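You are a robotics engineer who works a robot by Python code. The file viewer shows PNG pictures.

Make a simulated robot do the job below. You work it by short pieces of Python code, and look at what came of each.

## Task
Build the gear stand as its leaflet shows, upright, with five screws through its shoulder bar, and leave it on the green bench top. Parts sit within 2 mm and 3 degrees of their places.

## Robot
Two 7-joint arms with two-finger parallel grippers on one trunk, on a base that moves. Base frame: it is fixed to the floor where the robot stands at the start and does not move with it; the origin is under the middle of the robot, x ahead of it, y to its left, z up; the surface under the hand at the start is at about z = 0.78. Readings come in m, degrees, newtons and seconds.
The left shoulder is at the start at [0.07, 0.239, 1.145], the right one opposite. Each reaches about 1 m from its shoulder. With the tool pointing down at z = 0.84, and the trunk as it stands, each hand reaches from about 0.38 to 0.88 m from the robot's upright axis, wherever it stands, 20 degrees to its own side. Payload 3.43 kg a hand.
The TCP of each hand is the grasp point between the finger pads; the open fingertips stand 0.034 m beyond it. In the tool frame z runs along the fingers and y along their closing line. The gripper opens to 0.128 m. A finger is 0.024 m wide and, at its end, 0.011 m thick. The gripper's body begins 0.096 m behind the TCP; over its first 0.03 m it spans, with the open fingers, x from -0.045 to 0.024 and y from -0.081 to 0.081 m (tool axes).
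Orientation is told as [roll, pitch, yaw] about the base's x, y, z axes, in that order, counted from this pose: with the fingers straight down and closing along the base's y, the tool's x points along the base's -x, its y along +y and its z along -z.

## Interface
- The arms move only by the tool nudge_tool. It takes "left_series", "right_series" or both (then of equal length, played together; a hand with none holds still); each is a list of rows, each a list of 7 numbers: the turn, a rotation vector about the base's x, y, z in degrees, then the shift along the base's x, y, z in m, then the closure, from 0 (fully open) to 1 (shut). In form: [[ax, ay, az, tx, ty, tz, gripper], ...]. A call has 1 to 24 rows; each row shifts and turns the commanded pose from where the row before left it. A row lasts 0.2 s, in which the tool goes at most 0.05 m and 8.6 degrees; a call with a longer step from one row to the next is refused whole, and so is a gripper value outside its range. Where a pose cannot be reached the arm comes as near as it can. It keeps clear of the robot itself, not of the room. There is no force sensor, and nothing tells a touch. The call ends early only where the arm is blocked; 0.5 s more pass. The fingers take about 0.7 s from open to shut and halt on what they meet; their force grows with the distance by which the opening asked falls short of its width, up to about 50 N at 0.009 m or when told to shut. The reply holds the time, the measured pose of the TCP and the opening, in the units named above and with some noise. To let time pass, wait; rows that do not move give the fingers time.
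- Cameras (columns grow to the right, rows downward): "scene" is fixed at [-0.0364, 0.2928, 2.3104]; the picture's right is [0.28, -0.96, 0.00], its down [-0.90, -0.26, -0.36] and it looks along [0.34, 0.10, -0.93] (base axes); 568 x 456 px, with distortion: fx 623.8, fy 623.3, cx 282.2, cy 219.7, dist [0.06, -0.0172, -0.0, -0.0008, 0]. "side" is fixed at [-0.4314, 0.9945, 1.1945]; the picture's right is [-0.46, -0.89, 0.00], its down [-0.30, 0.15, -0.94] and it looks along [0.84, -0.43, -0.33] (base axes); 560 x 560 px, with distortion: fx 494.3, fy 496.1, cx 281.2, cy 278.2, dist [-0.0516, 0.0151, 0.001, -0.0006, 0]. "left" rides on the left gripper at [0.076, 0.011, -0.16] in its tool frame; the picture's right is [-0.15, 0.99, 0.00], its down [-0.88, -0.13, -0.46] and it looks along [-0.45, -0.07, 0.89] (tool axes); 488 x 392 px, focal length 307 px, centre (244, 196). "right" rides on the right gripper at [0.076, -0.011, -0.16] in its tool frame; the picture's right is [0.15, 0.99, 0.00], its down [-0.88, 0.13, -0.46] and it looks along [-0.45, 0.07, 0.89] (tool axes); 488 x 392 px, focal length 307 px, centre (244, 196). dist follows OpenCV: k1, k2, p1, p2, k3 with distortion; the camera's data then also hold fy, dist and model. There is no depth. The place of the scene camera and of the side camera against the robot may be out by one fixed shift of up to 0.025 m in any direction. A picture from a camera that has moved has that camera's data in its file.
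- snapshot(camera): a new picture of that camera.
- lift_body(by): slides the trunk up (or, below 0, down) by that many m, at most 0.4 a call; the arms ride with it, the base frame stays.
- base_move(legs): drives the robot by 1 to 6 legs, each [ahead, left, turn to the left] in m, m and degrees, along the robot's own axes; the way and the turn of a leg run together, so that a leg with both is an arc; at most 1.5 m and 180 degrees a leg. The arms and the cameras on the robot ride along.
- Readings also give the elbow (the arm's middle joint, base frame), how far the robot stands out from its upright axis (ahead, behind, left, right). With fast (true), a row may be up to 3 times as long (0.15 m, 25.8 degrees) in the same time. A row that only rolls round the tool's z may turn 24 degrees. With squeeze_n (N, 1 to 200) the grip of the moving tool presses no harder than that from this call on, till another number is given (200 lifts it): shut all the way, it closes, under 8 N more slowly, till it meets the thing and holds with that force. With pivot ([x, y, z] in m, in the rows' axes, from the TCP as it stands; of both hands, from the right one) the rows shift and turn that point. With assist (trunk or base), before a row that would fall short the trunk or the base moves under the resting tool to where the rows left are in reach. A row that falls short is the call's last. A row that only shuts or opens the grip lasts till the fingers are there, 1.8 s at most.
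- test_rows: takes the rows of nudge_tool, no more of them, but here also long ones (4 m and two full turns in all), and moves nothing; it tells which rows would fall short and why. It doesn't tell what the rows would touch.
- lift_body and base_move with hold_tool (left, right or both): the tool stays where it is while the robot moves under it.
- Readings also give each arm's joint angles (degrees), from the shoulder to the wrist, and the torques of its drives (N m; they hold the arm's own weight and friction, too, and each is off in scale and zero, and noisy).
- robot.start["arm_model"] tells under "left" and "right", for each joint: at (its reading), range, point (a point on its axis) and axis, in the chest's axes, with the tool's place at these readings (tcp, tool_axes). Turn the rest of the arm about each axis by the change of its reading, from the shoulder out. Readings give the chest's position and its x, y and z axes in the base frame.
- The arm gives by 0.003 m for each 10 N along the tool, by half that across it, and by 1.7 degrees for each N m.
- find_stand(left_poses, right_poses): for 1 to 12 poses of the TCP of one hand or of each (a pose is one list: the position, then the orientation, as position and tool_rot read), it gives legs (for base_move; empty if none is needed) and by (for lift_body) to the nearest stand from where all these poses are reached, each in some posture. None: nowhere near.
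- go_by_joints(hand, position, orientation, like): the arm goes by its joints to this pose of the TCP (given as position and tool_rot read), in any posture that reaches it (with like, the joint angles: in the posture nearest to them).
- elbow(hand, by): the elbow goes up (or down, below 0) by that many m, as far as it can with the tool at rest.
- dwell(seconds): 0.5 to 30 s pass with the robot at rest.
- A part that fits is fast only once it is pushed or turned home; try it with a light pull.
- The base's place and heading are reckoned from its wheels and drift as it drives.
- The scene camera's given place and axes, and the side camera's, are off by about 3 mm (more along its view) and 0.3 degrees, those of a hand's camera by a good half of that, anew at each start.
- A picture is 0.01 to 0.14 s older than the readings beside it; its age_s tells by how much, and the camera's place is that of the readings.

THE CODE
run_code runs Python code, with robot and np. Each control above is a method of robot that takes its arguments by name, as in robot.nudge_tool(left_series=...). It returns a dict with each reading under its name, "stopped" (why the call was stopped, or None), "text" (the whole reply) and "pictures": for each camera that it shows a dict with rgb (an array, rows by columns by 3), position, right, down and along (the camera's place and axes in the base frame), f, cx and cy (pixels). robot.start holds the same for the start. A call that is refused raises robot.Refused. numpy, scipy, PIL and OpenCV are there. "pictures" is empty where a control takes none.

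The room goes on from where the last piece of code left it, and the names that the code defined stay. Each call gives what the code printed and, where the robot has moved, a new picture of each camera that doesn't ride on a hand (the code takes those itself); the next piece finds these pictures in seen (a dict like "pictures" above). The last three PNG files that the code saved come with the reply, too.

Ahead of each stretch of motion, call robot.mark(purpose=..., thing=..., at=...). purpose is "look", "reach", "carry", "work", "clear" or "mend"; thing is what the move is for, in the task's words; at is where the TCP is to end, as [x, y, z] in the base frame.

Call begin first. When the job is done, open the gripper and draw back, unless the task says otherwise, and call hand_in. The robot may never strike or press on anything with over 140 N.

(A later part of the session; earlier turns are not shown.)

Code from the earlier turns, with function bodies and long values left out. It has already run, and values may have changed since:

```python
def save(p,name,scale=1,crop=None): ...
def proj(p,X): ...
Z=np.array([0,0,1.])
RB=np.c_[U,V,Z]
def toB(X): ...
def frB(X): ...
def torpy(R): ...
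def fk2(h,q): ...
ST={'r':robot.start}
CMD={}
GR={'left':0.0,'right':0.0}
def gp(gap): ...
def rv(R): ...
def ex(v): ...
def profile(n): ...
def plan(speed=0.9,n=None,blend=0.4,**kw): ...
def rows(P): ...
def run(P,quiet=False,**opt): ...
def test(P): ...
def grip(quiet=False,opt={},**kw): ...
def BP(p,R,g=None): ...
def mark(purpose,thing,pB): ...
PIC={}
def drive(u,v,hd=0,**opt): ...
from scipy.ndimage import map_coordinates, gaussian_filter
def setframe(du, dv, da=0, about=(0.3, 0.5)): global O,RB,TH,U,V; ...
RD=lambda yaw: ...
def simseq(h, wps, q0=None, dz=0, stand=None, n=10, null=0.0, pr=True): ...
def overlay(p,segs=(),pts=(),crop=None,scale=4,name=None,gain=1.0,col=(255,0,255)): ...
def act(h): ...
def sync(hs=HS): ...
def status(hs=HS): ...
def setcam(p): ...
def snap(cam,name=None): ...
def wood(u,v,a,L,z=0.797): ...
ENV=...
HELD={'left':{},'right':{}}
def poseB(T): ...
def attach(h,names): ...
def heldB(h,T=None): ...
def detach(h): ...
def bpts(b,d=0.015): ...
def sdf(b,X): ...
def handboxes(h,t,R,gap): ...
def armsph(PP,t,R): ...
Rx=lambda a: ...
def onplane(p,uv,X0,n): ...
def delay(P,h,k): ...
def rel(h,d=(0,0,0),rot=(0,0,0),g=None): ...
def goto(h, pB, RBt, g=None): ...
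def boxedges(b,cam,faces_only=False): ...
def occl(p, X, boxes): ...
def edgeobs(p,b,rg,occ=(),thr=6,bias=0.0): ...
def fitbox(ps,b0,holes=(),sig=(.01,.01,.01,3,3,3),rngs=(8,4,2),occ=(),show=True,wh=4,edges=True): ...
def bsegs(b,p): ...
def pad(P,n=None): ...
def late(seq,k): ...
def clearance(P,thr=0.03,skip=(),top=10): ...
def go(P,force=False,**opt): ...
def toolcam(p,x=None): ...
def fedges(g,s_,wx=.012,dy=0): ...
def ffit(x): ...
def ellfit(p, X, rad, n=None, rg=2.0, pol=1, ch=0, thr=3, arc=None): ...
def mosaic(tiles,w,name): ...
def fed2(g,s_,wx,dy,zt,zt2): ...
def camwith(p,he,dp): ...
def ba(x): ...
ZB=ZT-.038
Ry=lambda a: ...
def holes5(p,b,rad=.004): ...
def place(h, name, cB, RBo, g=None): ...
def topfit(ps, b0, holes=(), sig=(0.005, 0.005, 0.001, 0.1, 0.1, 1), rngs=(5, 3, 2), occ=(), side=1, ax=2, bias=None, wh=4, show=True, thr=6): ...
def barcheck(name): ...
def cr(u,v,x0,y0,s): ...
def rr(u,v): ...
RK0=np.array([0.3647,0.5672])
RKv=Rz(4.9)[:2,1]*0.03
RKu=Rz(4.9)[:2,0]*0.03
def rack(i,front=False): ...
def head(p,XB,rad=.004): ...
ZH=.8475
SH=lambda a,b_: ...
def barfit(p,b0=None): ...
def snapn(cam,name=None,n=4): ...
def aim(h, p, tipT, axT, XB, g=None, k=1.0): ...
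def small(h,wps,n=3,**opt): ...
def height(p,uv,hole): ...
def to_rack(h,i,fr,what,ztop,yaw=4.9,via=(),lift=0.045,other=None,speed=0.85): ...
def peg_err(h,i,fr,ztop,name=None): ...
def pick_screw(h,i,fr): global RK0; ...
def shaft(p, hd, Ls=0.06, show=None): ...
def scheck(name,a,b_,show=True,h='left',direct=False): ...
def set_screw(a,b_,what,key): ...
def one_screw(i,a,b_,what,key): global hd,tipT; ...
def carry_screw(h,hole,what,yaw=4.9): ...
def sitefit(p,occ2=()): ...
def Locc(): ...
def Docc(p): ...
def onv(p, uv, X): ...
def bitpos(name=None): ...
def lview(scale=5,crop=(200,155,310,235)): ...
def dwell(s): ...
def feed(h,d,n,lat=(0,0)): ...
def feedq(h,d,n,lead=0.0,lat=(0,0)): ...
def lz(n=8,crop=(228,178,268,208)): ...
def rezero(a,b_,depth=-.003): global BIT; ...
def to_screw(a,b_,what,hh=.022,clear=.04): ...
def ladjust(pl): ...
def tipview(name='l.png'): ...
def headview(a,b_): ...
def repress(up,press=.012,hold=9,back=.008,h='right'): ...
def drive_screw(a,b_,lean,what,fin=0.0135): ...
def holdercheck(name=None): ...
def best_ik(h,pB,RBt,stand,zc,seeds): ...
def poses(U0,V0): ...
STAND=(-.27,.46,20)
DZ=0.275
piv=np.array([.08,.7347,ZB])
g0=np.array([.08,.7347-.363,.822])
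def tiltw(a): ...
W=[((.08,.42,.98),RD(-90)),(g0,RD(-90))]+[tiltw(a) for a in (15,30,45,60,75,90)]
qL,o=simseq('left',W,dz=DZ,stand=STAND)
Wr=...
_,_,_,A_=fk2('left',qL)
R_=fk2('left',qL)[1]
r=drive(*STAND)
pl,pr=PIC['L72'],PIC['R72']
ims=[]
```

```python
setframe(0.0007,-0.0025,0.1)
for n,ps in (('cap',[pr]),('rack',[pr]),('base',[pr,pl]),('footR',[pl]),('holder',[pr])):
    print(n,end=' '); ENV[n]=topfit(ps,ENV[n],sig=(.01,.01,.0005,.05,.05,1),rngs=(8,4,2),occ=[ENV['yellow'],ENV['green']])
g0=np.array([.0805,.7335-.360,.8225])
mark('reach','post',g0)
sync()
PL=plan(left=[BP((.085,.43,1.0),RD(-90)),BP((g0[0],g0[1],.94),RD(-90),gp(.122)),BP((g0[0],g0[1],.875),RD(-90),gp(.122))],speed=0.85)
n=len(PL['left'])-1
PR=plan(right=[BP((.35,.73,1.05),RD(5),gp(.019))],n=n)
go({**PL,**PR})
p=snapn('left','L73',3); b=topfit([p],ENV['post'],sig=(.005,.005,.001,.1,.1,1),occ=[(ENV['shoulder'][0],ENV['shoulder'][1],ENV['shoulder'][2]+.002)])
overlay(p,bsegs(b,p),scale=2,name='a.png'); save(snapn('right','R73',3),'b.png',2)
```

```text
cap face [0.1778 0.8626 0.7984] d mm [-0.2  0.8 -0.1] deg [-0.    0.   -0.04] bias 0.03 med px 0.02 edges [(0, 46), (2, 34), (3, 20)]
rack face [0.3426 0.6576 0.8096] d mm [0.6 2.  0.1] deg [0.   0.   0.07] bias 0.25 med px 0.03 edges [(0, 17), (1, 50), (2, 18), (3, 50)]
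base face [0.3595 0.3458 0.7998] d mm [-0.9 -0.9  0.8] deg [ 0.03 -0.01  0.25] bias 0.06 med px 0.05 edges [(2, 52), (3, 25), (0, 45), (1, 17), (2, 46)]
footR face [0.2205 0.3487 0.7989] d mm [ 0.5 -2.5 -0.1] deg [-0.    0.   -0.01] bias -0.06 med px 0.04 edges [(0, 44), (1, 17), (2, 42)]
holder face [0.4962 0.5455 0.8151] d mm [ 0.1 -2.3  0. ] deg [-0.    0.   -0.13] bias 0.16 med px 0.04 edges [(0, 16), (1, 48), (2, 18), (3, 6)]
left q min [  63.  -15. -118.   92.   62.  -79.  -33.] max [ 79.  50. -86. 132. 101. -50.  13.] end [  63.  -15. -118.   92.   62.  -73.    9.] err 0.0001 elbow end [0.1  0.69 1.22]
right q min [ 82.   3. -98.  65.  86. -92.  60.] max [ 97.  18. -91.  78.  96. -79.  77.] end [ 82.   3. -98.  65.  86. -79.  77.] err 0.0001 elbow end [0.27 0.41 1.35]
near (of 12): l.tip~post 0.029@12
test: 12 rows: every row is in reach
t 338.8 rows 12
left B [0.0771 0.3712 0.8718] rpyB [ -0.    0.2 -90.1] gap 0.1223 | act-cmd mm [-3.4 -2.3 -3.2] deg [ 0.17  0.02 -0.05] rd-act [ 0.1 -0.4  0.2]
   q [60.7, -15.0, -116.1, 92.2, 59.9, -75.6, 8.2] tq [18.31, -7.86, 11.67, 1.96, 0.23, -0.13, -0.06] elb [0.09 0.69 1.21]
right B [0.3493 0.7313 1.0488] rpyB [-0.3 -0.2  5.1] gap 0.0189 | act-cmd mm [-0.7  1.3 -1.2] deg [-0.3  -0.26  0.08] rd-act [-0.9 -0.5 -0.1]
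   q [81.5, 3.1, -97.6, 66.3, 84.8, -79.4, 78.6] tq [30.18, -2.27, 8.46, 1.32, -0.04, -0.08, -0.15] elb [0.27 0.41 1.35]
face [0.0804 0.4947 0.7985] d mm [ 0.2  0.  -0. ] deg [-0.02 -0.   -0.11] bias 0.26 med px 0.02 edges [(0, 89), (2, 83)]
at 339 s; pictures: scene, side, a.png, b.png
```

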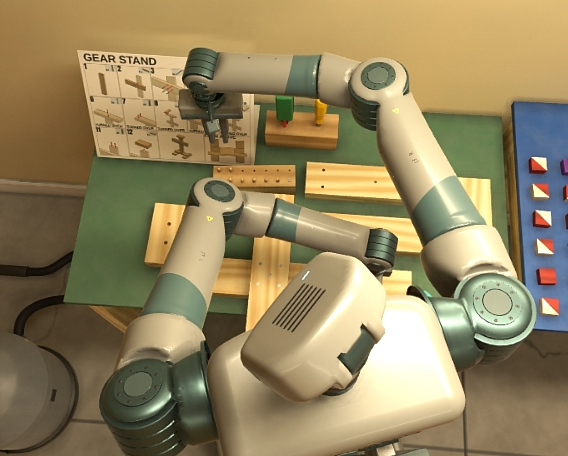

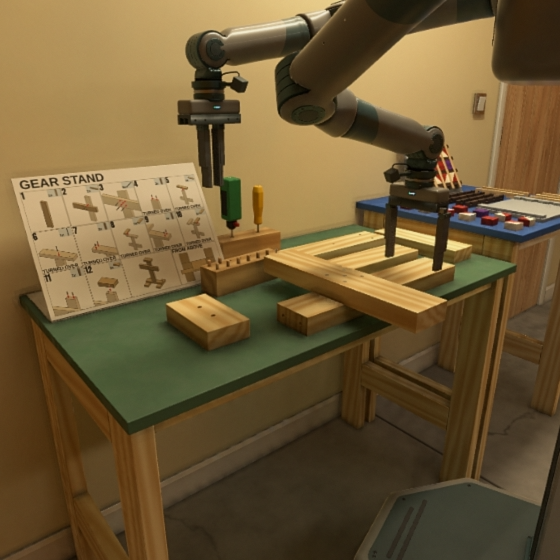

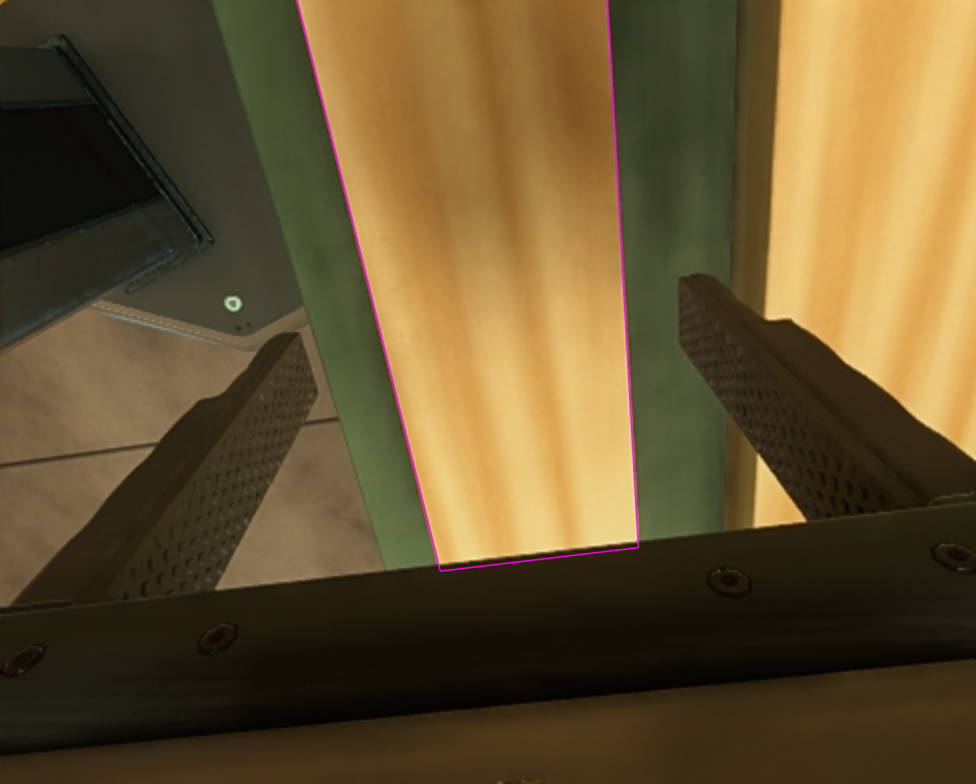

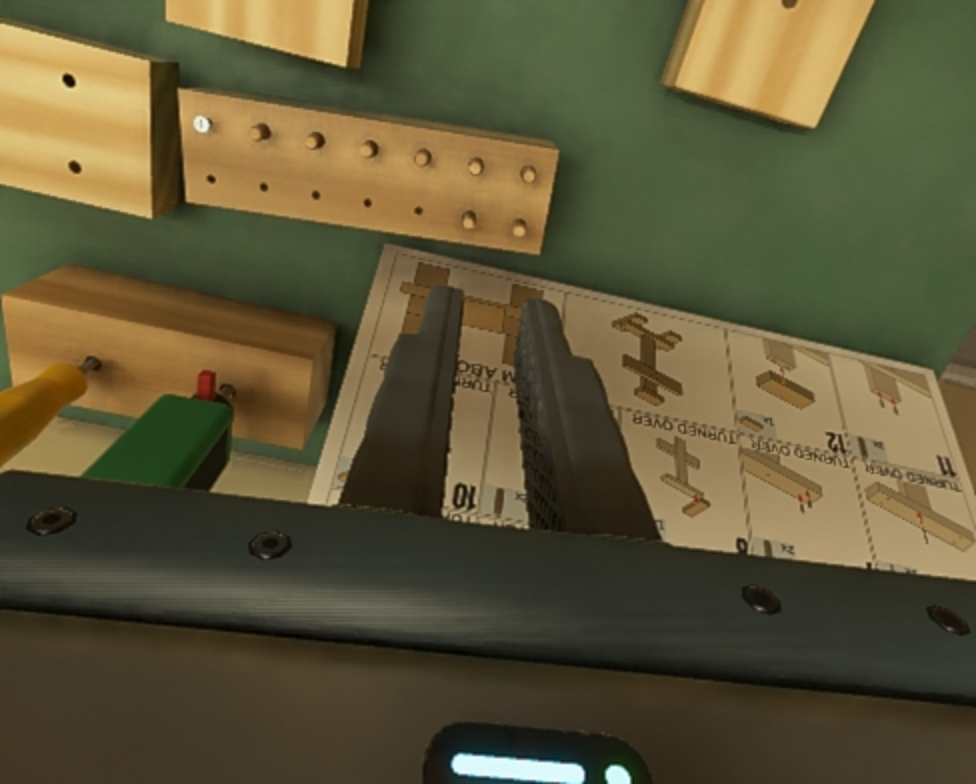

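```python
for u0 in (.08,.11):
    print('U0',u0)
    Wr=[((.35,.745,.875),RD(5)),((.35,.745,.95),RD(5)),((.36,.6,1.2),RD(5)),((.3,.66,1.37),RD(5)),((u0,.754,1.36),RD(5)),((u0,.754,1.30),RD(5)),((u0,.754,1.51),RD(5)),((u0-.136,.778,1.38),RD(45)),((u0-.136,.778,1.34),RD(45)),((u0-.136,.754,1.34),RD(90))]
    qR,o2=simseq('right',Wr)
print(robot.test_rows(right_series=rows([CMD['right']+(GR['right'],),BP((.3,.66,1.40),RD(20),GR['right']),BP((.08,.754,1.51),RD(20),GR['right']),BP((-.056,.778,1.38),RD(45),GR['right']),BP((-.056,.778,1.34),RD(45),GR['right']),BP((-.056,.754,1.34),RD(90),GR['right'])]))['text'])
```

```text
U0 0.08
r [0.35 0.74 0.88] q [  66.   -9. -101.   36.   81.  -67.   64.] marg 14(j2) min|q6| 67 err 0.000 elb [0.21 0.47 1.25]
r [0.35 0.74 0.95] q [  73.   -3. -100.   51.   82.  -73.   71.] marg 15(j2) min|q6| 68 err 0.000 elb [0.24 0.44 1.29]
r [0.36 0.6  1.2 ] q [ 93.  22. -93.  90.  93. -89.  82.] marg 23(j2) min|q6| 74 err 0.000 elb [0.31 0.27 1.44]
r [0.3  0.66 1.37] q [ 106.   13.  -85.   85.  105. -100.   88.] marg 15(j6) min|q6| 90 err 0.000 elb [0.29 0.33 1.54]
r [0.08 0.75 1.36] q [110.  -5. -83.  95. 110. -93. 117.] marg 16(j6) min|q6| 93 err 0.000 elb [0.23 0.45 1.57]
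r [0.08 0.75 1.3 ] q [105.  -5. -87.  99. 105. -89. 119.] marg 18(j2) min|q6| 89 err 0.000 elb [0.24 0.46 1.53]
r [0.08 0.75 1.51] q [ 121.   -7.  -75.   80.  119. -105.  110.] marg 10(j6) min|q6| 90 err 0.000 elb [0.19 0.45 1.65]
r [-0.06  0.78  1.38] q [111. -18. -75.  96. 111. -95.  93.] marg 5(j2) min|q6| 95 err 0.000 elb [0.17 0.53 1.57]
r [-0.06  0.78  1.34] q [108. -19. -79.  99. 108. -92.  94.] marg 4(j2) min|q6| 92 err 0.000 elb [0.18 0.53 1.55]
r [-0.06  0.75  1.34] q [104. -17. -75. 104. 106. -97.  53.] marg 5(j2) min|q6| 93 err 0.000 elb [0.19 0.53 1.52]
U0 0.11
r [0.35 0.74 0.88] q [  66.   -9. -101.   36.   81.  -67.   64.] marg 14(j2) min|q6| 67 err 0.000 elb [0.21 0.47 1.25]
r [0.35 0.74 0.95] q [  73.   -3. -100.   51.   82.  -73.   71.] marg 15(j2) min|q6| 68 err 0.000 elb [0.24 0.44 1.29]
r [0.36 0.6  1.2 ] q [ 93.  22. -93.  90.  93. -89.  82.] marg 23(j2) min|q6| 74 err 0.000 elb [0.31 0.27 1.44]
r [0.3  0.66 1.37] q [ 106.   13.  -85.   85.  105. -100.   88.] marg 15(j6) min|q6| 90 err 0.000 elb [0.29 0.33 1.54]
r [0.11 0.75 1.36] q [109.  -4. -84.  93. 109. -94. 113.] marg 16(j6) min|q6| 94 err 0.000 elb [0.24 0.44 1.56]
r [0.11 0.75 1.3 ] q [104.  -4. -88.  96. 104. -90. 115.] marg 19(j2) min|q6| 90 err 0.000 elb [0.25 0.45 1.53]
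r [0.11 0.75 1.51] q [ 120.   -6.  -76.   78.  118. -106.  106.] marg 9(j6) min|q6| 91 err 0.000 elb [0.2  0.44 1.64]
r [-0.03  0.78  1.38] q [110. -16. -76.  95. 110. -96.  89.] marg 7(j2) min|q6| 96 err 0.000 elb [0.18 0.52 1.57]
r [-0.03  0.78  1.34] q [107. -16. -79.  98. 107. -93.  91.] marg 7(j2) min|q6| 93 err 0.000 elb [0.19 0.52 1.55]
r [-0.03  0.75  1.34] q [103. -15. -76. 103. 105. -98.  49.] marg 7(j2) min|q6| 94 err 0.000 elb [0.21 0.51 1.52]
right hand would fall short: row 4, 5 (row 4: the arm would meet the other arm; short by 0.013 m and 0.0 degrees; the last pose is in reach with the trunk moved by -0.1 m; with assist the robot looks for a place from which the rows are in reach)
at 339 s; pictures: scene, side
```

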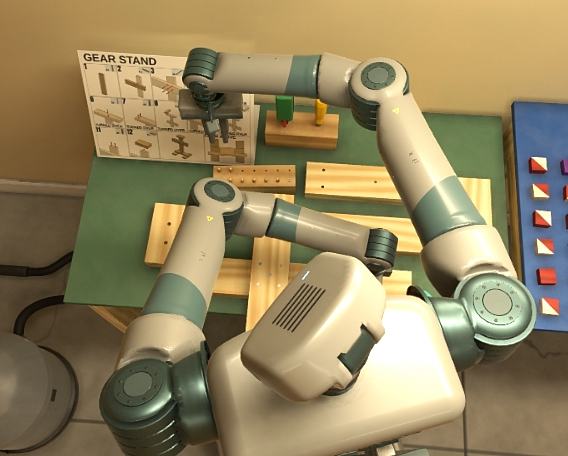

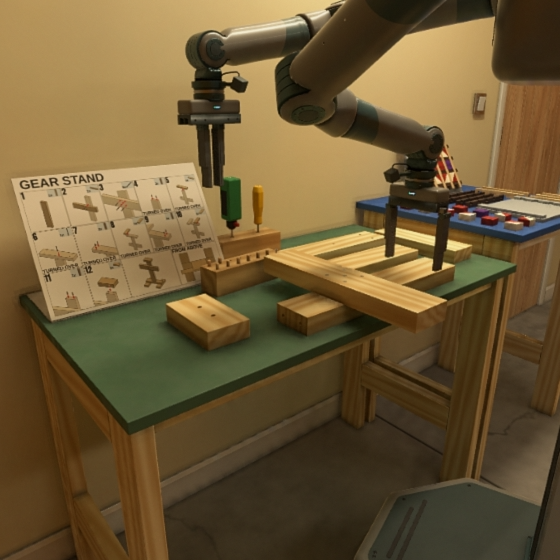

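```python
ENV['post']=b
yaw=np.degrees(np.arctan2(b[1][1,0],b[1][0,0]))-180; print(yaw)
g0=b[0]+b[1]@[.24-.360,0,0]; g0[2]=0.8225; print(g0)
small('left',[goto('left',g0+[0,0,.025],RD(yaw)),goto('left',g0,RD(yaw))],n=4)
status(['left'])
p=snapn('left','L74',3); b2=topfit([p],b,sig=(.005,.005,.001,.1,.1,1)); t,R=poseB(p['tcp']); print('post centre in tool',((b2[0]-t)@R*1000).round(1))
overlay(p,bsegs(b2,p),scale=2,name='a.png')
```

```text
-89.81301474559665
[0.0808 0.3747 0.8225]
  cmd mm [  3.7   3.5 -49.3] act-cmd [-3.2 -1.5  0.3] z 0.8260 gap 0.1223 dq [-4.7  0.9 -1.2 -6.2 -3.1  3.1 -3.8] tq [17.43, -8.61, 10.66, 1.42] t 340.0
left B [0.0811 0.3755 0.826 ] rpyB [ -0.3  -0.3 -89.6] gap 0.1223 | act-cmd mm [-3.2 -1.5  0.3] deg [-0.14  0.31  0.18] rd-act [-0.1 -0.4 -0.1]
   q [56.0, -14.1, -117.3, 86.0, 56.8, -72.5, 4.4] tq [17.43, -8.61, 10.66, 1.42, 0.08, -0.13, -0.11] elb [0.07 0.69 1.18]
face [0.0796 0.4947 0.7985] d mm [-0.8 -0.   0. ] deg [-0.02 -0.   -0.05] bias 0.27 med px 0.02 edges [(0, 71), (2, 65)]
post centre in tool [119.4  -0.5  26.9]
at 340 s; pictures: scene, side, a.png
```

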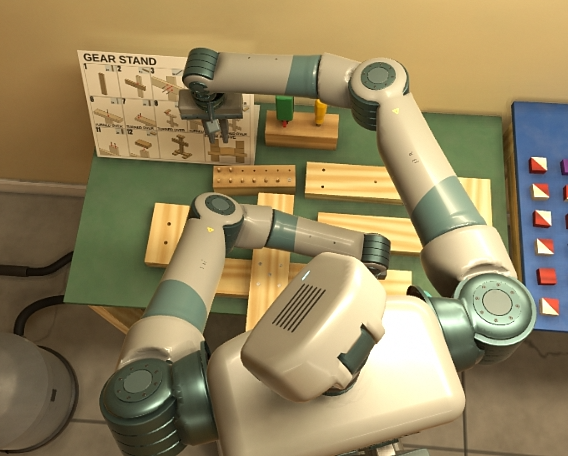

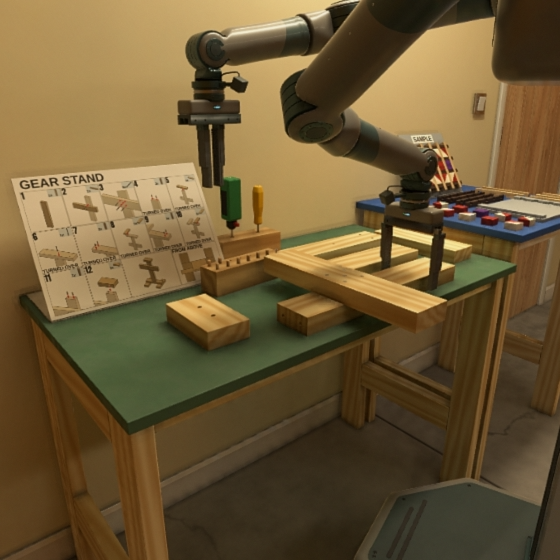

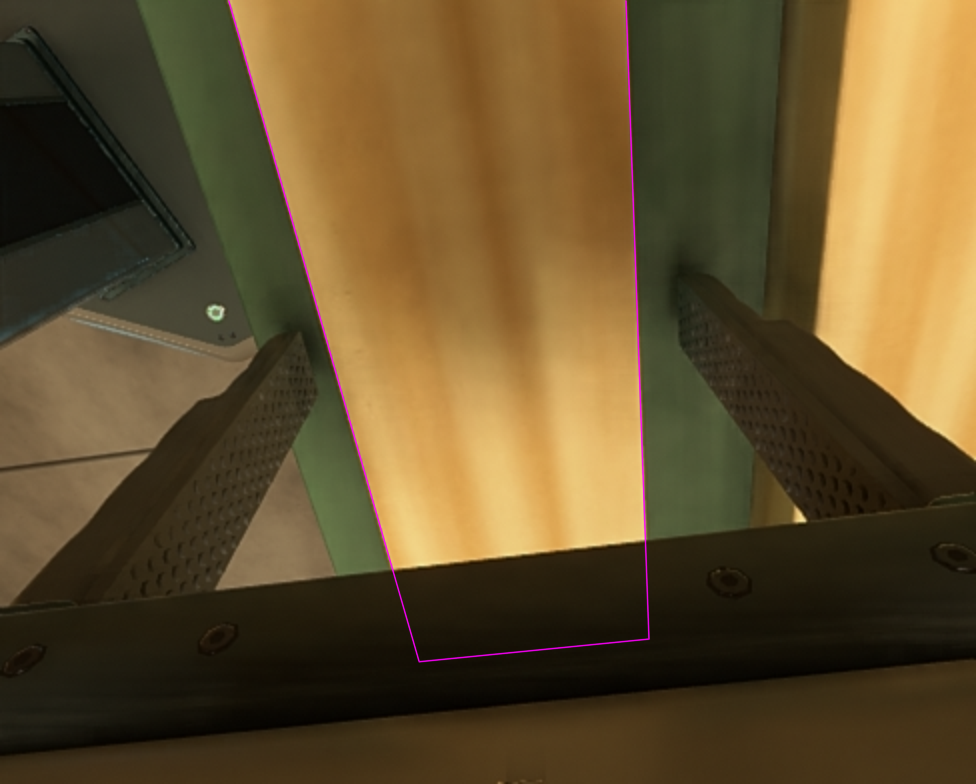

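```python
small('left',[rel('left',(-.0004,0,-.007))],n=2)
grip(opt=dict(squeeze_n=200),left=1.0)
p=snapn('left','L75',3); b2=topfit([p],b,sig=(.005,.005,.001,.1,.1,1)); t,R=poseB(p['tcp']); print('post centre in tool',((b2[0]-t)@R*1000).round(1), np.degrees(rv(R.T@b2[1]@Rx(180))).round(2))
```

```text
cmd mm [-0.4  0.  -7. ] act-cmd [-3.2 -1.1 -0.1] z 0.8186 gap 0.1223 dq [-0.8  0.1 -0.4 -0.9 -0.7  0.6 -0.4] tq [16.89, -10.1, 10.69, 1.22] t 340.9
t 341.9 rows 1
left B [0.08   0.3766 0.8188] rpyB [ -0.2  -0.3 -89.7] gap 0.0889 | act-cmd mm [-3.8 -0.4  0.1] deg [-0.14  0.26  0.09] rd-act [ 0.  -0.7 -0.1]
   q [55.2, -14.0, -117.7, 85.1, 56.2, -71.9, 3.9] tq [18.54, -8.36, 11.19, 2.08, 0.18, -0.66, 0.27] elb [0.07 0.69 1.17]
face [0.0797 0.4947 0.7994] d mm [-0.7  0.   0.9] deg [-0.02  0.   -0.07] bias 0.29 med px 0.03 edges [(0, 46), (2, 37)]
post centre in tool [118.3   0.5  18.8] [-0.23  0.27  0.21]
at 342 s; pictures: scene, side
```

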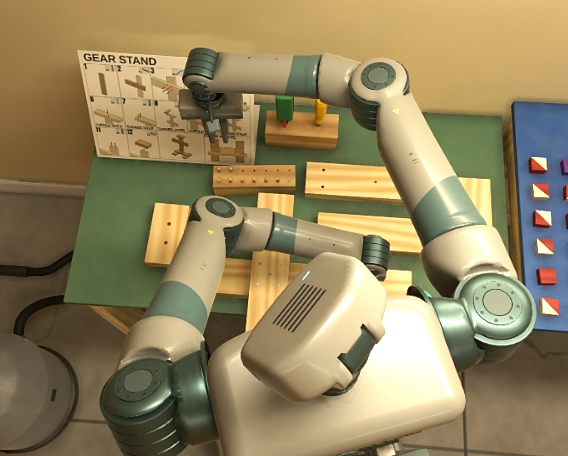

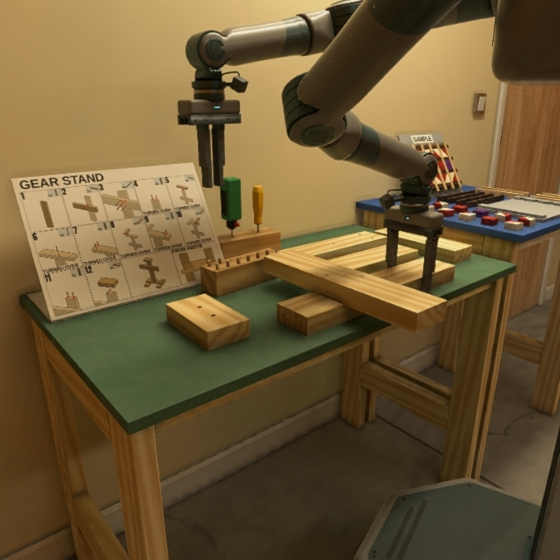

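```python
ENV['post']=(np.array([b2[0][0],b2[0][1],.7985]),b2[1],b2[2])
bp=ENV['post']; t,R=poseB(act('left')); c0=poseB(CMD['left']); off=c0[0]-t
piv=bp[0]+bp[1]@[.24,0,-.019]; axw=-bp[1][:,1]; print(piv,axw)
attach('left',['post','shoulder'])
N=24; fr=profile(N)[0]; S=[(CMD['left'][0],CMD['left'][1],1.0)]
for f_ in fr:
    a=90*f_; s=np.clip((a-8)/62,0,1); s=s*s*(3-2*s)
    Rr=ex(-axw*np.radians(a)); pv=piv+np.array([-.004,-.054,0])*s+[0,0,.0005*f_]
    S.append((frB(pv+Rr@(t-piv)+off),RB@Rr@c0[1],1.0))
print(toB(S[-1][0]),torpy(RB.T@S[-1][1]))
mark('carry','post with shoulder bar, turned over',toB(S[-1][0]))
P={'left':S}
ok=clearance(P); test(P)
```

```text
[0.0792 0.7347 0.7793] [ 1.      0.0021 -0.    ]
[0.079  0.7206 1.1379] [-144.3715  -89.7952   54.5189]
left q min [  40.  -14. -118.   85.   56.  -72. -104.] max [ 68.  56. -68. 127. 156. -30.   6.] end [  40.   56.  -68.  105.  156.  -63. -104.] err 0.0001 elbow end [-0.22  1.08  1.23]
near (of 24): l.post~bench -0.000@24; l.tip~bench 0.016@1; l.shoulder~rack 0.020@4; l.shoulder~pegF3_ 0.030@5
test: 24 rows: every row is in reach
at 342 s; pictures: scene, side
```

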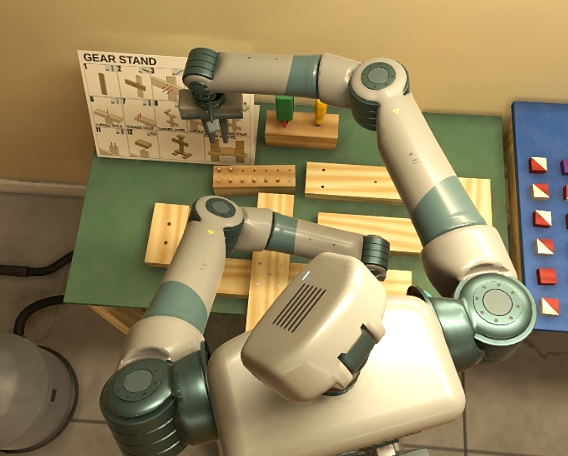

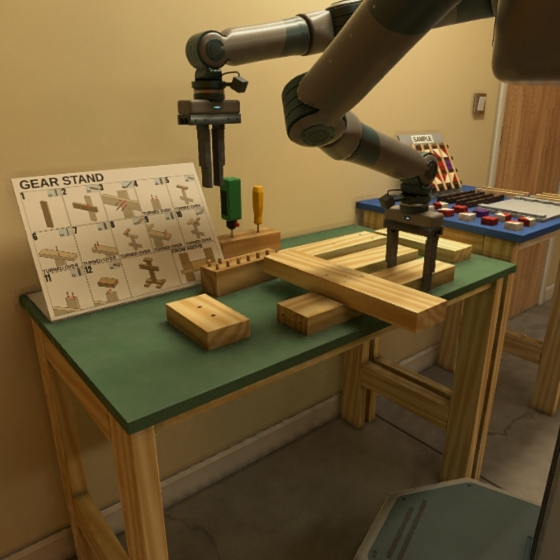

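```python
run(P)
print({k:(v[0].round(4)) for k,v in heldB('left').items()})
p=snapn('left','L76',3); save(p,'a.png',2)
ps=snapn('side','D76',3); hb=heldB('left'); overlay(ps,bsegs(hb['post'],ps)+bsegs(hb['shoulder'],ps),crop=(150,40,480,370),scale=3,name='b.png')
```

```text
t 347.3 rows 24
left B [0.0784 0.7238 1.1407] rpyB [176.  -89.4  94.3] gap 0.0889 | act-cmd mm [-0.6  3.1  2.8] deg [-0.39 -0.16  0.15] rd-act [-0.3 -0.2  0. ]
   q [34.9, 54.5, -60.1, 106.0, 151.8, -63.7, -100.2] tq [14.6, 14.33, 11.28, 2.77, 0.91, -0.7, 0.02] elb [-0.23  1.08  1.21]
{'post': array([0.0791, 0.7029, 1.0226]), 'shoulder': array([0.0793, 0.7405, 0.9227])}
at 347 s; pictures: scene, side, a.png, b.png
```

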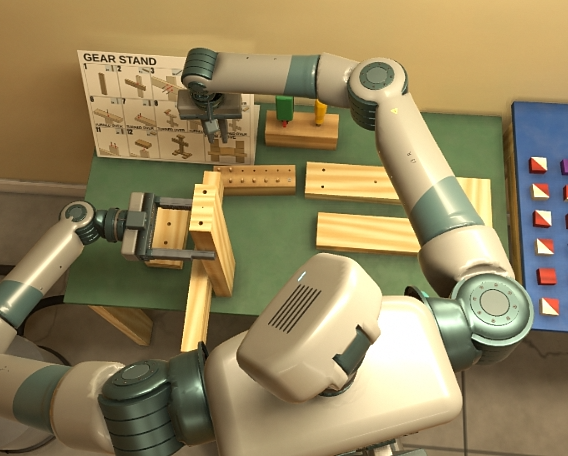

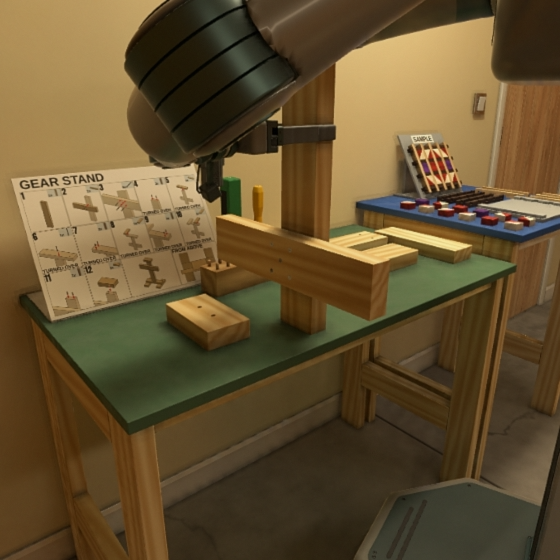

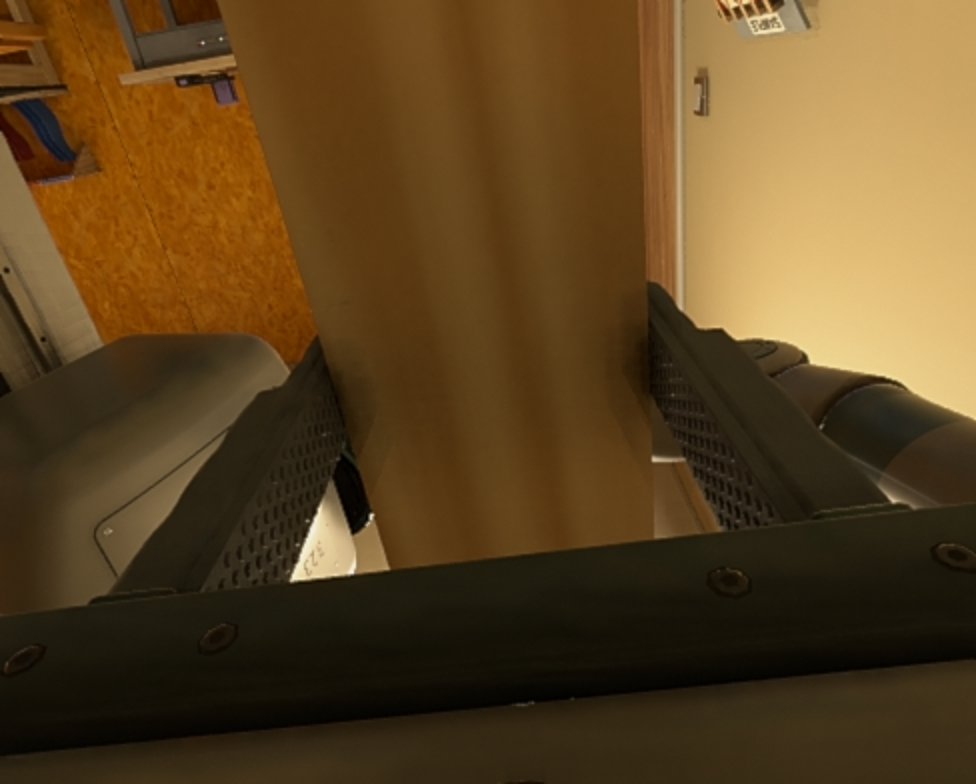

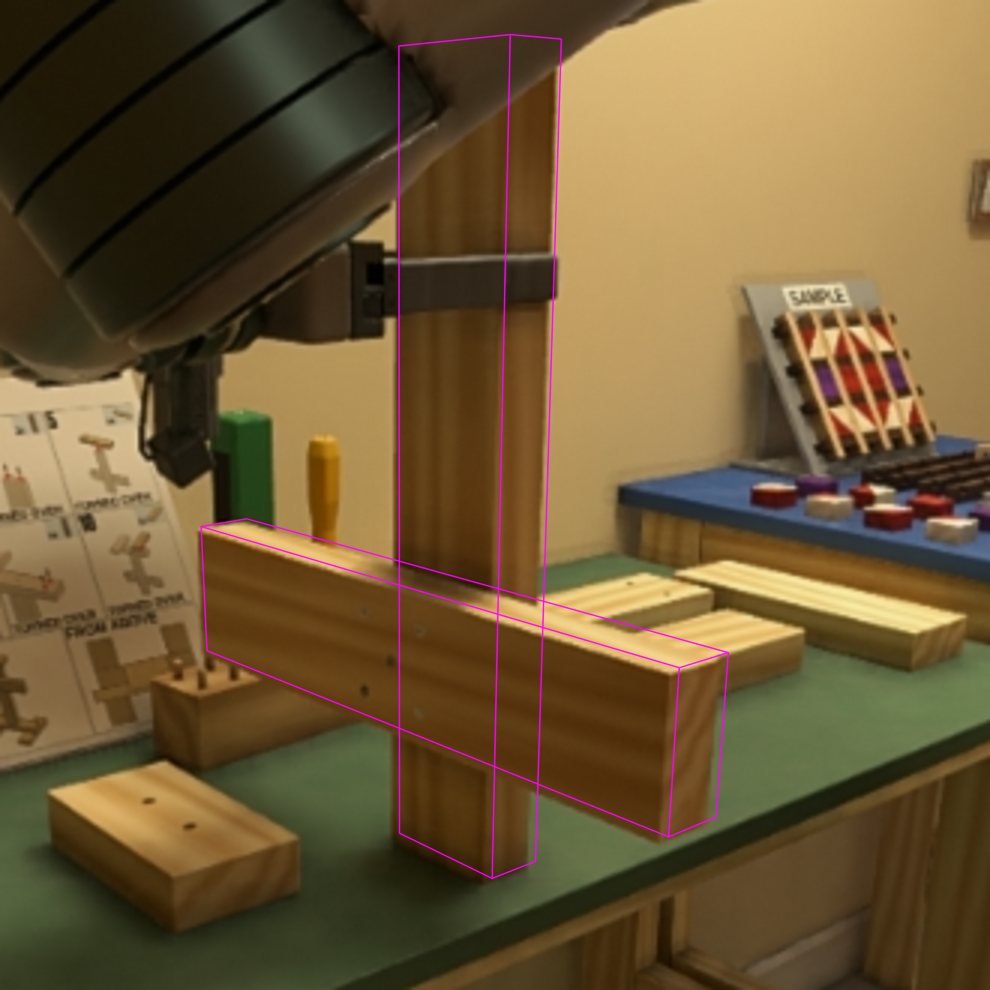

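```python
def jz(h,q,ptool):
    p,R,PP,A=fk2(h,np.array(q,float)); X=p+R@np.array(ptool)
    return np.array([A[i]@np.cross(X-PP[i],[0,0,1.]) for i in range(7)])
for q,tq in (([76.1,50.3,-86.2,131.6,100.2,-50.1,-31.6],[19.26,4.87,12.42,-0.3,0.49,0.27,-0.1]),(ST['r']['left_joint angles'],ST['r']['left_joint torques'])):
    print('hand 10N at -0.12:',(10*jz('left',q,[0,0,-.12])).round(2),' load 15N:',(15*jz('left',q,[0,0,.0])).round(2),'meas',tq)
p=PIC['L76']; hb=heldB('left',poseB(p['tcp']))
b3=fitbox([p],hb['post'],sig=(.003,.003,.001,2,2,1),rngs=(5,3,2)) if False else topfit([p],hb['post'],sig=(.003,.003,.0005,2,2,.3),thr=3)
print(b3[1].round(4), hb['post'][1].round(4))
ps=snapn('scene','S76',4); overlay(ps,bsegs(hb['post'],ps)+bsegs(hb['shoulder'],ps),crop=(120,150,280,370),scale=5,name='a.png')
```

```text
hand 10N at -0.12: [ 3.55 -0.22  3.34  0.79  0.32  0.7   0.  ]  load 15N: [ 5.02 -0.63  5.54  1.4   0.98  2.14  0.  ] meas [19.26, 4.87, 12.42, -0.3, 0.49, 0.27, -0.1]
hand 10N at -0.12: [ 3.82  0.05  3.09  2.17  1.02 -0.2   0.  ]  load 15N: [ 5.14 -1.31  4.73  3.89  3.13 -0.6   0.  ] meas [14.6, 14.33, 11.28, 2.77, 0.91, -0.7, 0.02]
face [0.0792 0.7062 1.0226] d mm [0.2 3.3 0. ] deg [ 0.41  0.15 -0.  ] bias 0.26 med px 0.12 edges [(0, 14), (2, 7)]
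[[ 0.0016 -1.     -0.0093]
 [ 0.0021 -0.0093  1.    ]
 [-1.     -0.0017  0.0021]] [[ 0.0043 -0.9999 -0.0093]
 [-0.0051 -0.0094  0.9999]
 [-1.     -0.0042 -0.0051]]
at 347 s; pictures: a.png
```

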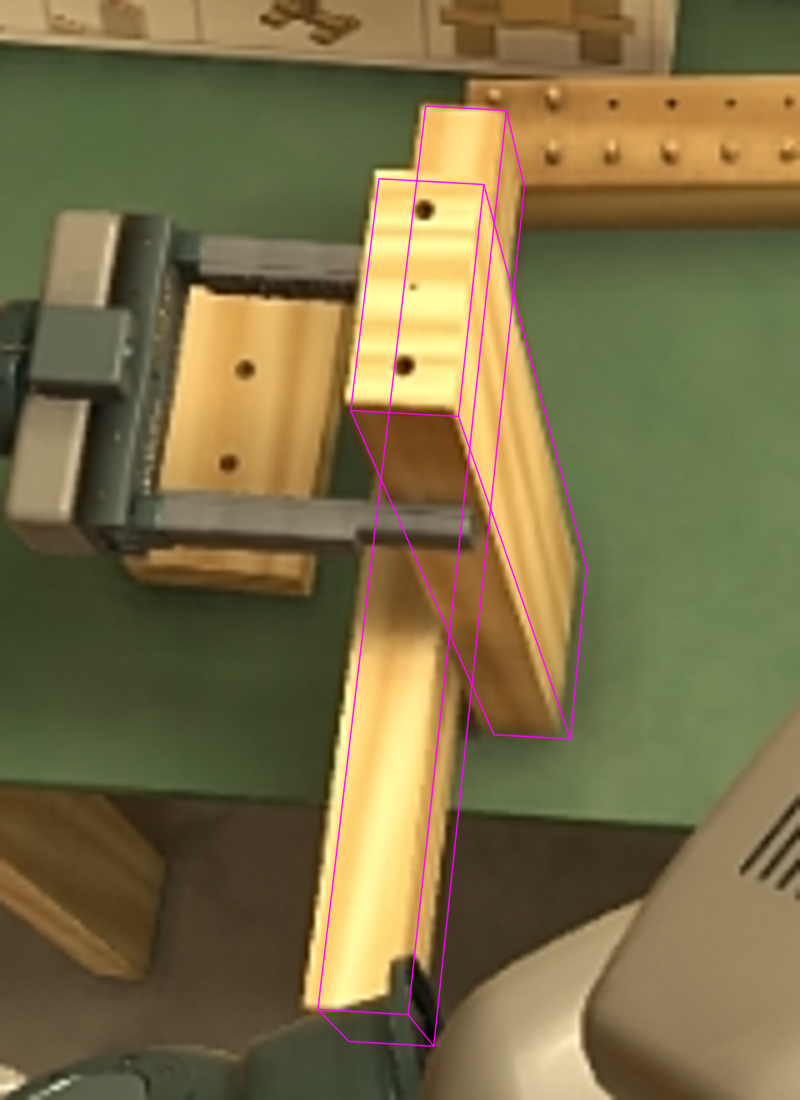

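```python
def setT(cB,Rp):
    # T from the pose of the post (x axis towards its top end)
    t,R=poseB(act('left')); ob=HELD['left']['post']; Rw=R@ob[1]; cw=t+R@ob[0]; dR=Rp@Rw.T
    for n,(c,Rb,hs) in list(HELD['left'].items()):
        c2=cB+dR@(t+R@c-cw); HELD['left'][n]=(R.T@(c2-t),R.T@dR@R@Rb,hs)
setT(np.array([.0792,.705,ZB+.24]),b3[1])
p=snapn('right','R74',3); ENV['rack']=rb=topfit([p],ENV['rack'],sig=(.005,.005,.0005,.05,.05,1))
print(rack(6),rack(0,True),RKu,RKv)
e=ellfit(p,frB((*rack(0,True),ZH)),.004,ch=2,pol=-1,rg=2.5); print(toB(e[2]),e[1], rb[1].T@(toB(e[2])-rb[0]))
RK0=RK0+(toB(e[2])[:2]-rack(0,True))*.7
xy=rack(6); mark('reach','dowel',(*xy,.874))
go(plan(right=[BP((*xy,.955),RD(4.9),gp(.019)),BP((*xy,.893),RD(4.9),gp(.019))],speed=0.85))
p=snapn('right','R75',4); u0=proj(p,frB((*xy,.8515)))[0]
overlay(p,pts=[frB((*rack(i,f),.8515)) for i,f in ((6,0),(5,0),(6,1),(5,1))],crop=(u0[0]-70,u0[1]-70,u0[0]+50,u0[1]+40),scale=8,name='a.png',gain=1.3)
```

```text
face [0.3435 0.6577 0.8098] d mm [0.9 0.1 0.3] deg [-0.01  0.    0.05] bias 0.14 med px 0.04 edges [(0, 24), (1, 67), (2, 25), (3, 67)]
[0.3498 0.7487] [0.3353 0.5668] [0.0299 0.0026] [-0.0026  0.0299]
[0.3366 0.5665 0.8475] 0.004038852883324536 [-0.0149 -0.0902  0.0377]
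right q min [  68.   -7. -101.   40.   81.  -79.   66.] max [ 81.   3. -97.  65.  85. -68.  78.] end [  68.   -7. -101.   40.   81.  -68.   66.] err 0.0001 elbow end [0.22 0.47 1.26]
near (of 6): r.tip~pegB6_ 0.010@6; r.tip~pegB5_ 0.012@6; r.tip~pegF6_ 0.018@6; r.tip~pegF5_ 0.018@6; r.tip~rack 0.020@6
test: 6 rows: every row is in reach
t 349.8 rows 6
right B [0.3497 0.7477 0.8931] rpyB [-0.1 -0.   5. ] gap 0.0189 | act-cmd mm [-0.9 -0.8  0.1] deg [-0.14 -0.03  0.12] rd-act [ 0.6 -0.2  0. ]
   q [68.3, -5.6, -100.6, 43.7, 80.2, -68.8, 67.5] tq [29.59, -3.35, 6.05, 0.62, -0.06, -0.09, -0.13] elb [0.22 0.46 1.26]
at 350 s; pictures: scene, side, a.png
```

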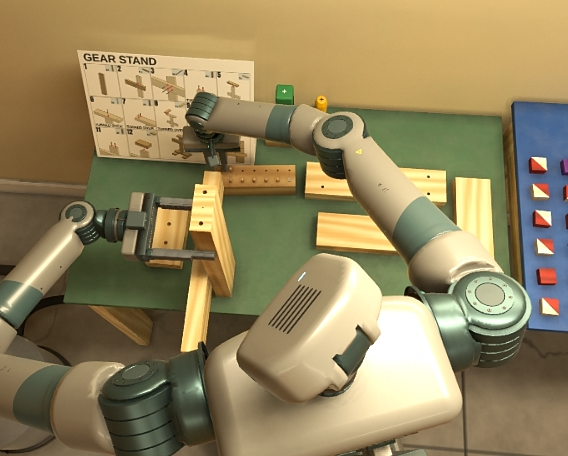

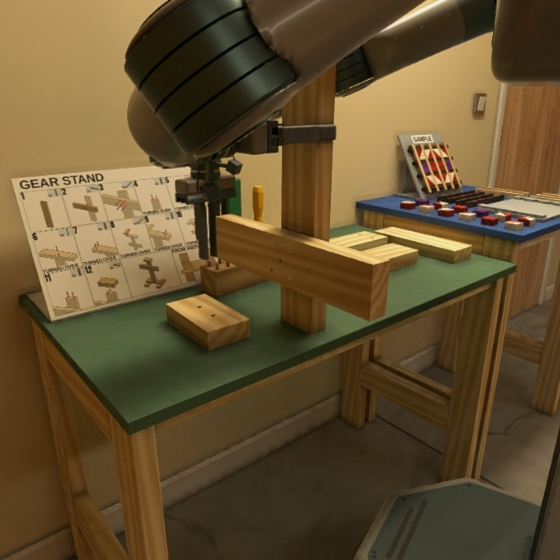

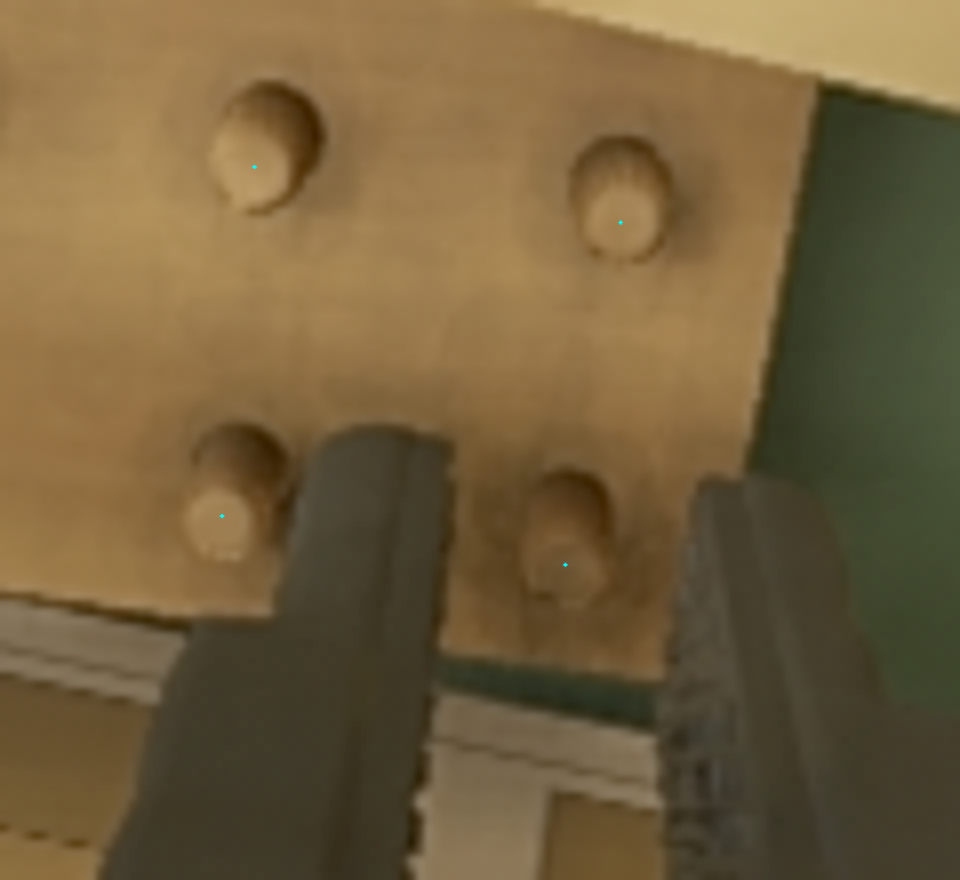

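```python
ZR=0.8388; ZD=0.8518
def grow(b,d=.002): return (b[0],b[1],b[2]+d)
def Tocc(): return [grow(b,.004) for b in heldB('left').values()]
def dow_err(h,i,fr,name=None,occ=None):
    p=snapn(h,name,3); t,R=poseB(p['tcp'])
    rb=topfit([p],ENV['rack'],sig=(.004,.004,.0004,.05,.05,1),rngs=(5,3,2),occ=Tocc() if occ is None else occ,show=False,thr=4)
    X=rb[0]+rb[1]@[(-.015 if fr else .015),-.09+.03*i,0]; X[2]=ZD
    print('rack moved',((rb[0]-ENV['rack'][0])*1000).round(1),'dowel top in tool mm',((X-t)@R*1000).round(1)); return p,X,X-t,rb
def dview(p,X,s=6,w=45):
    u0=proj(p,frB(X))[0]; return overlay(p,pts=[frB(X)],crop=(int(u0[0])-w,int(u0[1])-w,int(u0[0])+w,int(u0[1])+w),scale=s,gain=1.4)
p,X,d,rb=dow_err('right',6,False); im=[dview(p,X)]
small('right',[rel('right',(d[0],d[1],-.008)),rel('right',(d[0],d[1],d[2]+.0228))],n=4)
p,X,d,rb=dow_err('right',6,False); im.append(dview(p,X)); mosaic(im,2,'a.png')
```

```text
rack moved [-0.1  0.3 -0.2] dowel top in tool mm [-0.8  1.3 41.2]
  cmd mm [  0.7   1.3 -18.5] act-cmd [-1.   0.8  0.5] z 0.8751 gap 0.0189 dq [-1.9 -2.3  0.4 -5.8 -0.2  1.2 -3.3] tq [27.84, -4.62, 5.08, 1.02] t 351.1
rack moved [-0.5  0.3 -0.2] dowel top in tool mm [ 0.4 -1.6 23.3]
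at 351 s; pictures: scene, side, a.png
```

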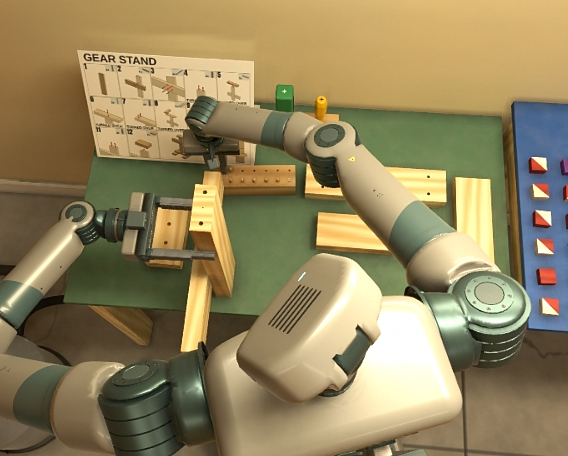

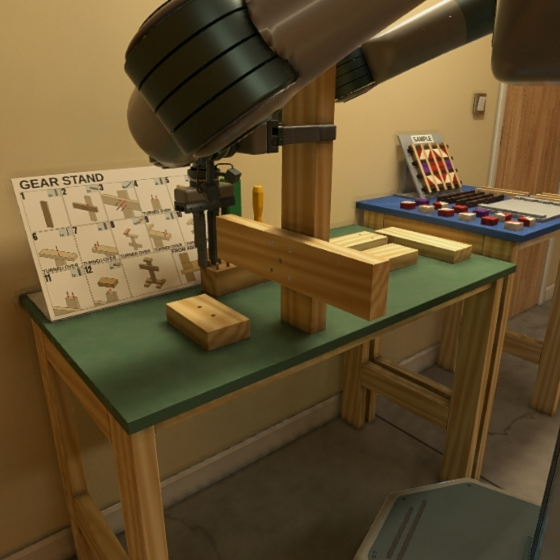

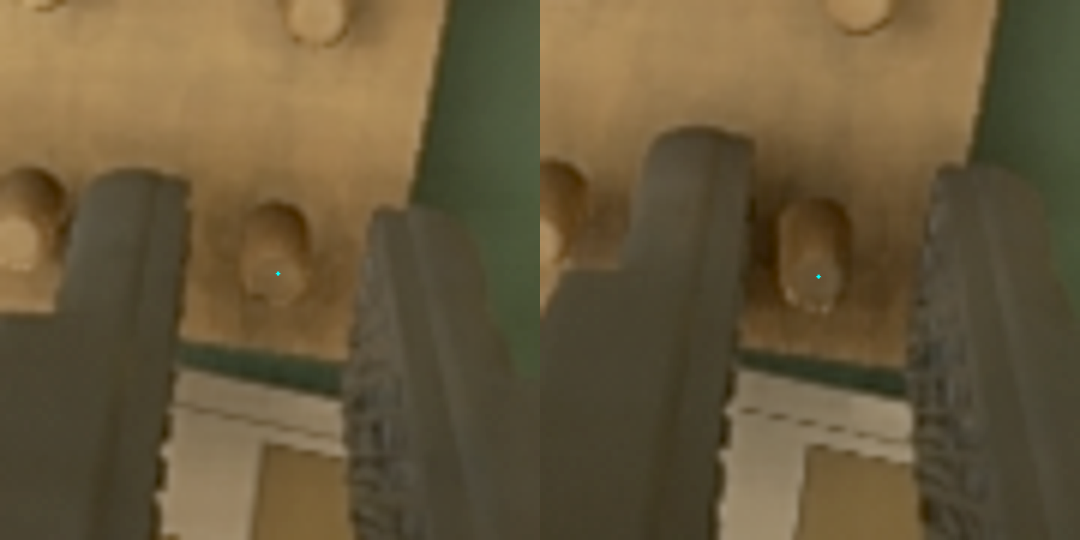

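```python
def dowbase(p,X):
    t,R=poseB(p['tcp']); cdir=toB(p['position'])-X; cdir[2]=0; cdir=RB@(cdir/np.linalg.norm(cdir))
    Xb=frB((X[0],X[1],ZR)); g=p['rgb'][...,0].astype(float); sd=np.cross(Z,cdir)
    th=np.radians(np.linspace(-85,85,25)); D=np.cos(th)[:,None]*cdir+np.sin(th)[:,None]*sd
    f=lambda P:map_coordinates(g,[P[:,1],P[:,0]],order=3,prefilter=False)
    def sc(x):
        c=Xb+x[0]*cdir+x[1]*sd; a=f(proj(p,c+.0048*D)); b=f(proj(p,c+.0036*D)); return -np.mean((a-b)/(a+b))
    best=min((sc((a,b)),a,b) for a in np.arange(-.002,.0021,.0004) for b in np.arange(-.002,.0021,.0004))
    from scipy.optimize import minimize
    s=minimize(sc,best[1:],method='Nelder-Mead',options=dict(xatol=1e-5,initial_simplex=np.array(best[1:])+[[0,0],[.0002,0],[0,.0002]]))
    Y=toB(Xb+s.x[0]*cdir+s.x[1]*sd); Y[2]=ZD; print('  rim: shift',((Y-X)*1000).round(1),'score %.3f'%-s.fun,'top in tool',((Y-t)@R*1000).round(1)); return Y
Y=dowbase(p,X); t,R=poseB(p['tcp']); d=Y-t
small('right',[rel('right',(d[0]*.3,d[1]*.8,-.0004))],n=2)
p,X,d,rb=dow_err('right',6,False); Y=dowbase(p,X); mosaic([im[1],dview(p,Y)],2,'a.png')
```

```text
rim: shift [0.1 0.6 0. ] score 0.078 top in tool [ 0.3 -1.  23.3]
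  cmd mm [-0.1 -0.8 -0.4] act-cmd [ 0.2  0.5 -0.6] z 0.8736 gap 0.0189 dq [-0.1  0.1  0.   0.   0.   0.1 -0.1] tq [28.79, -6.16, 5.12, 1.9] t 351.8
rack moved [-0.9  0.7 -0.3] dowel top in tool mm [ 1.8  0.1 21.8]
  rim: shift [-0.2 -0.1  0. ] score 0.103 top in tool [ 2.   0.  21.8]
at 352 s; pictures: scene, side, a.png
```

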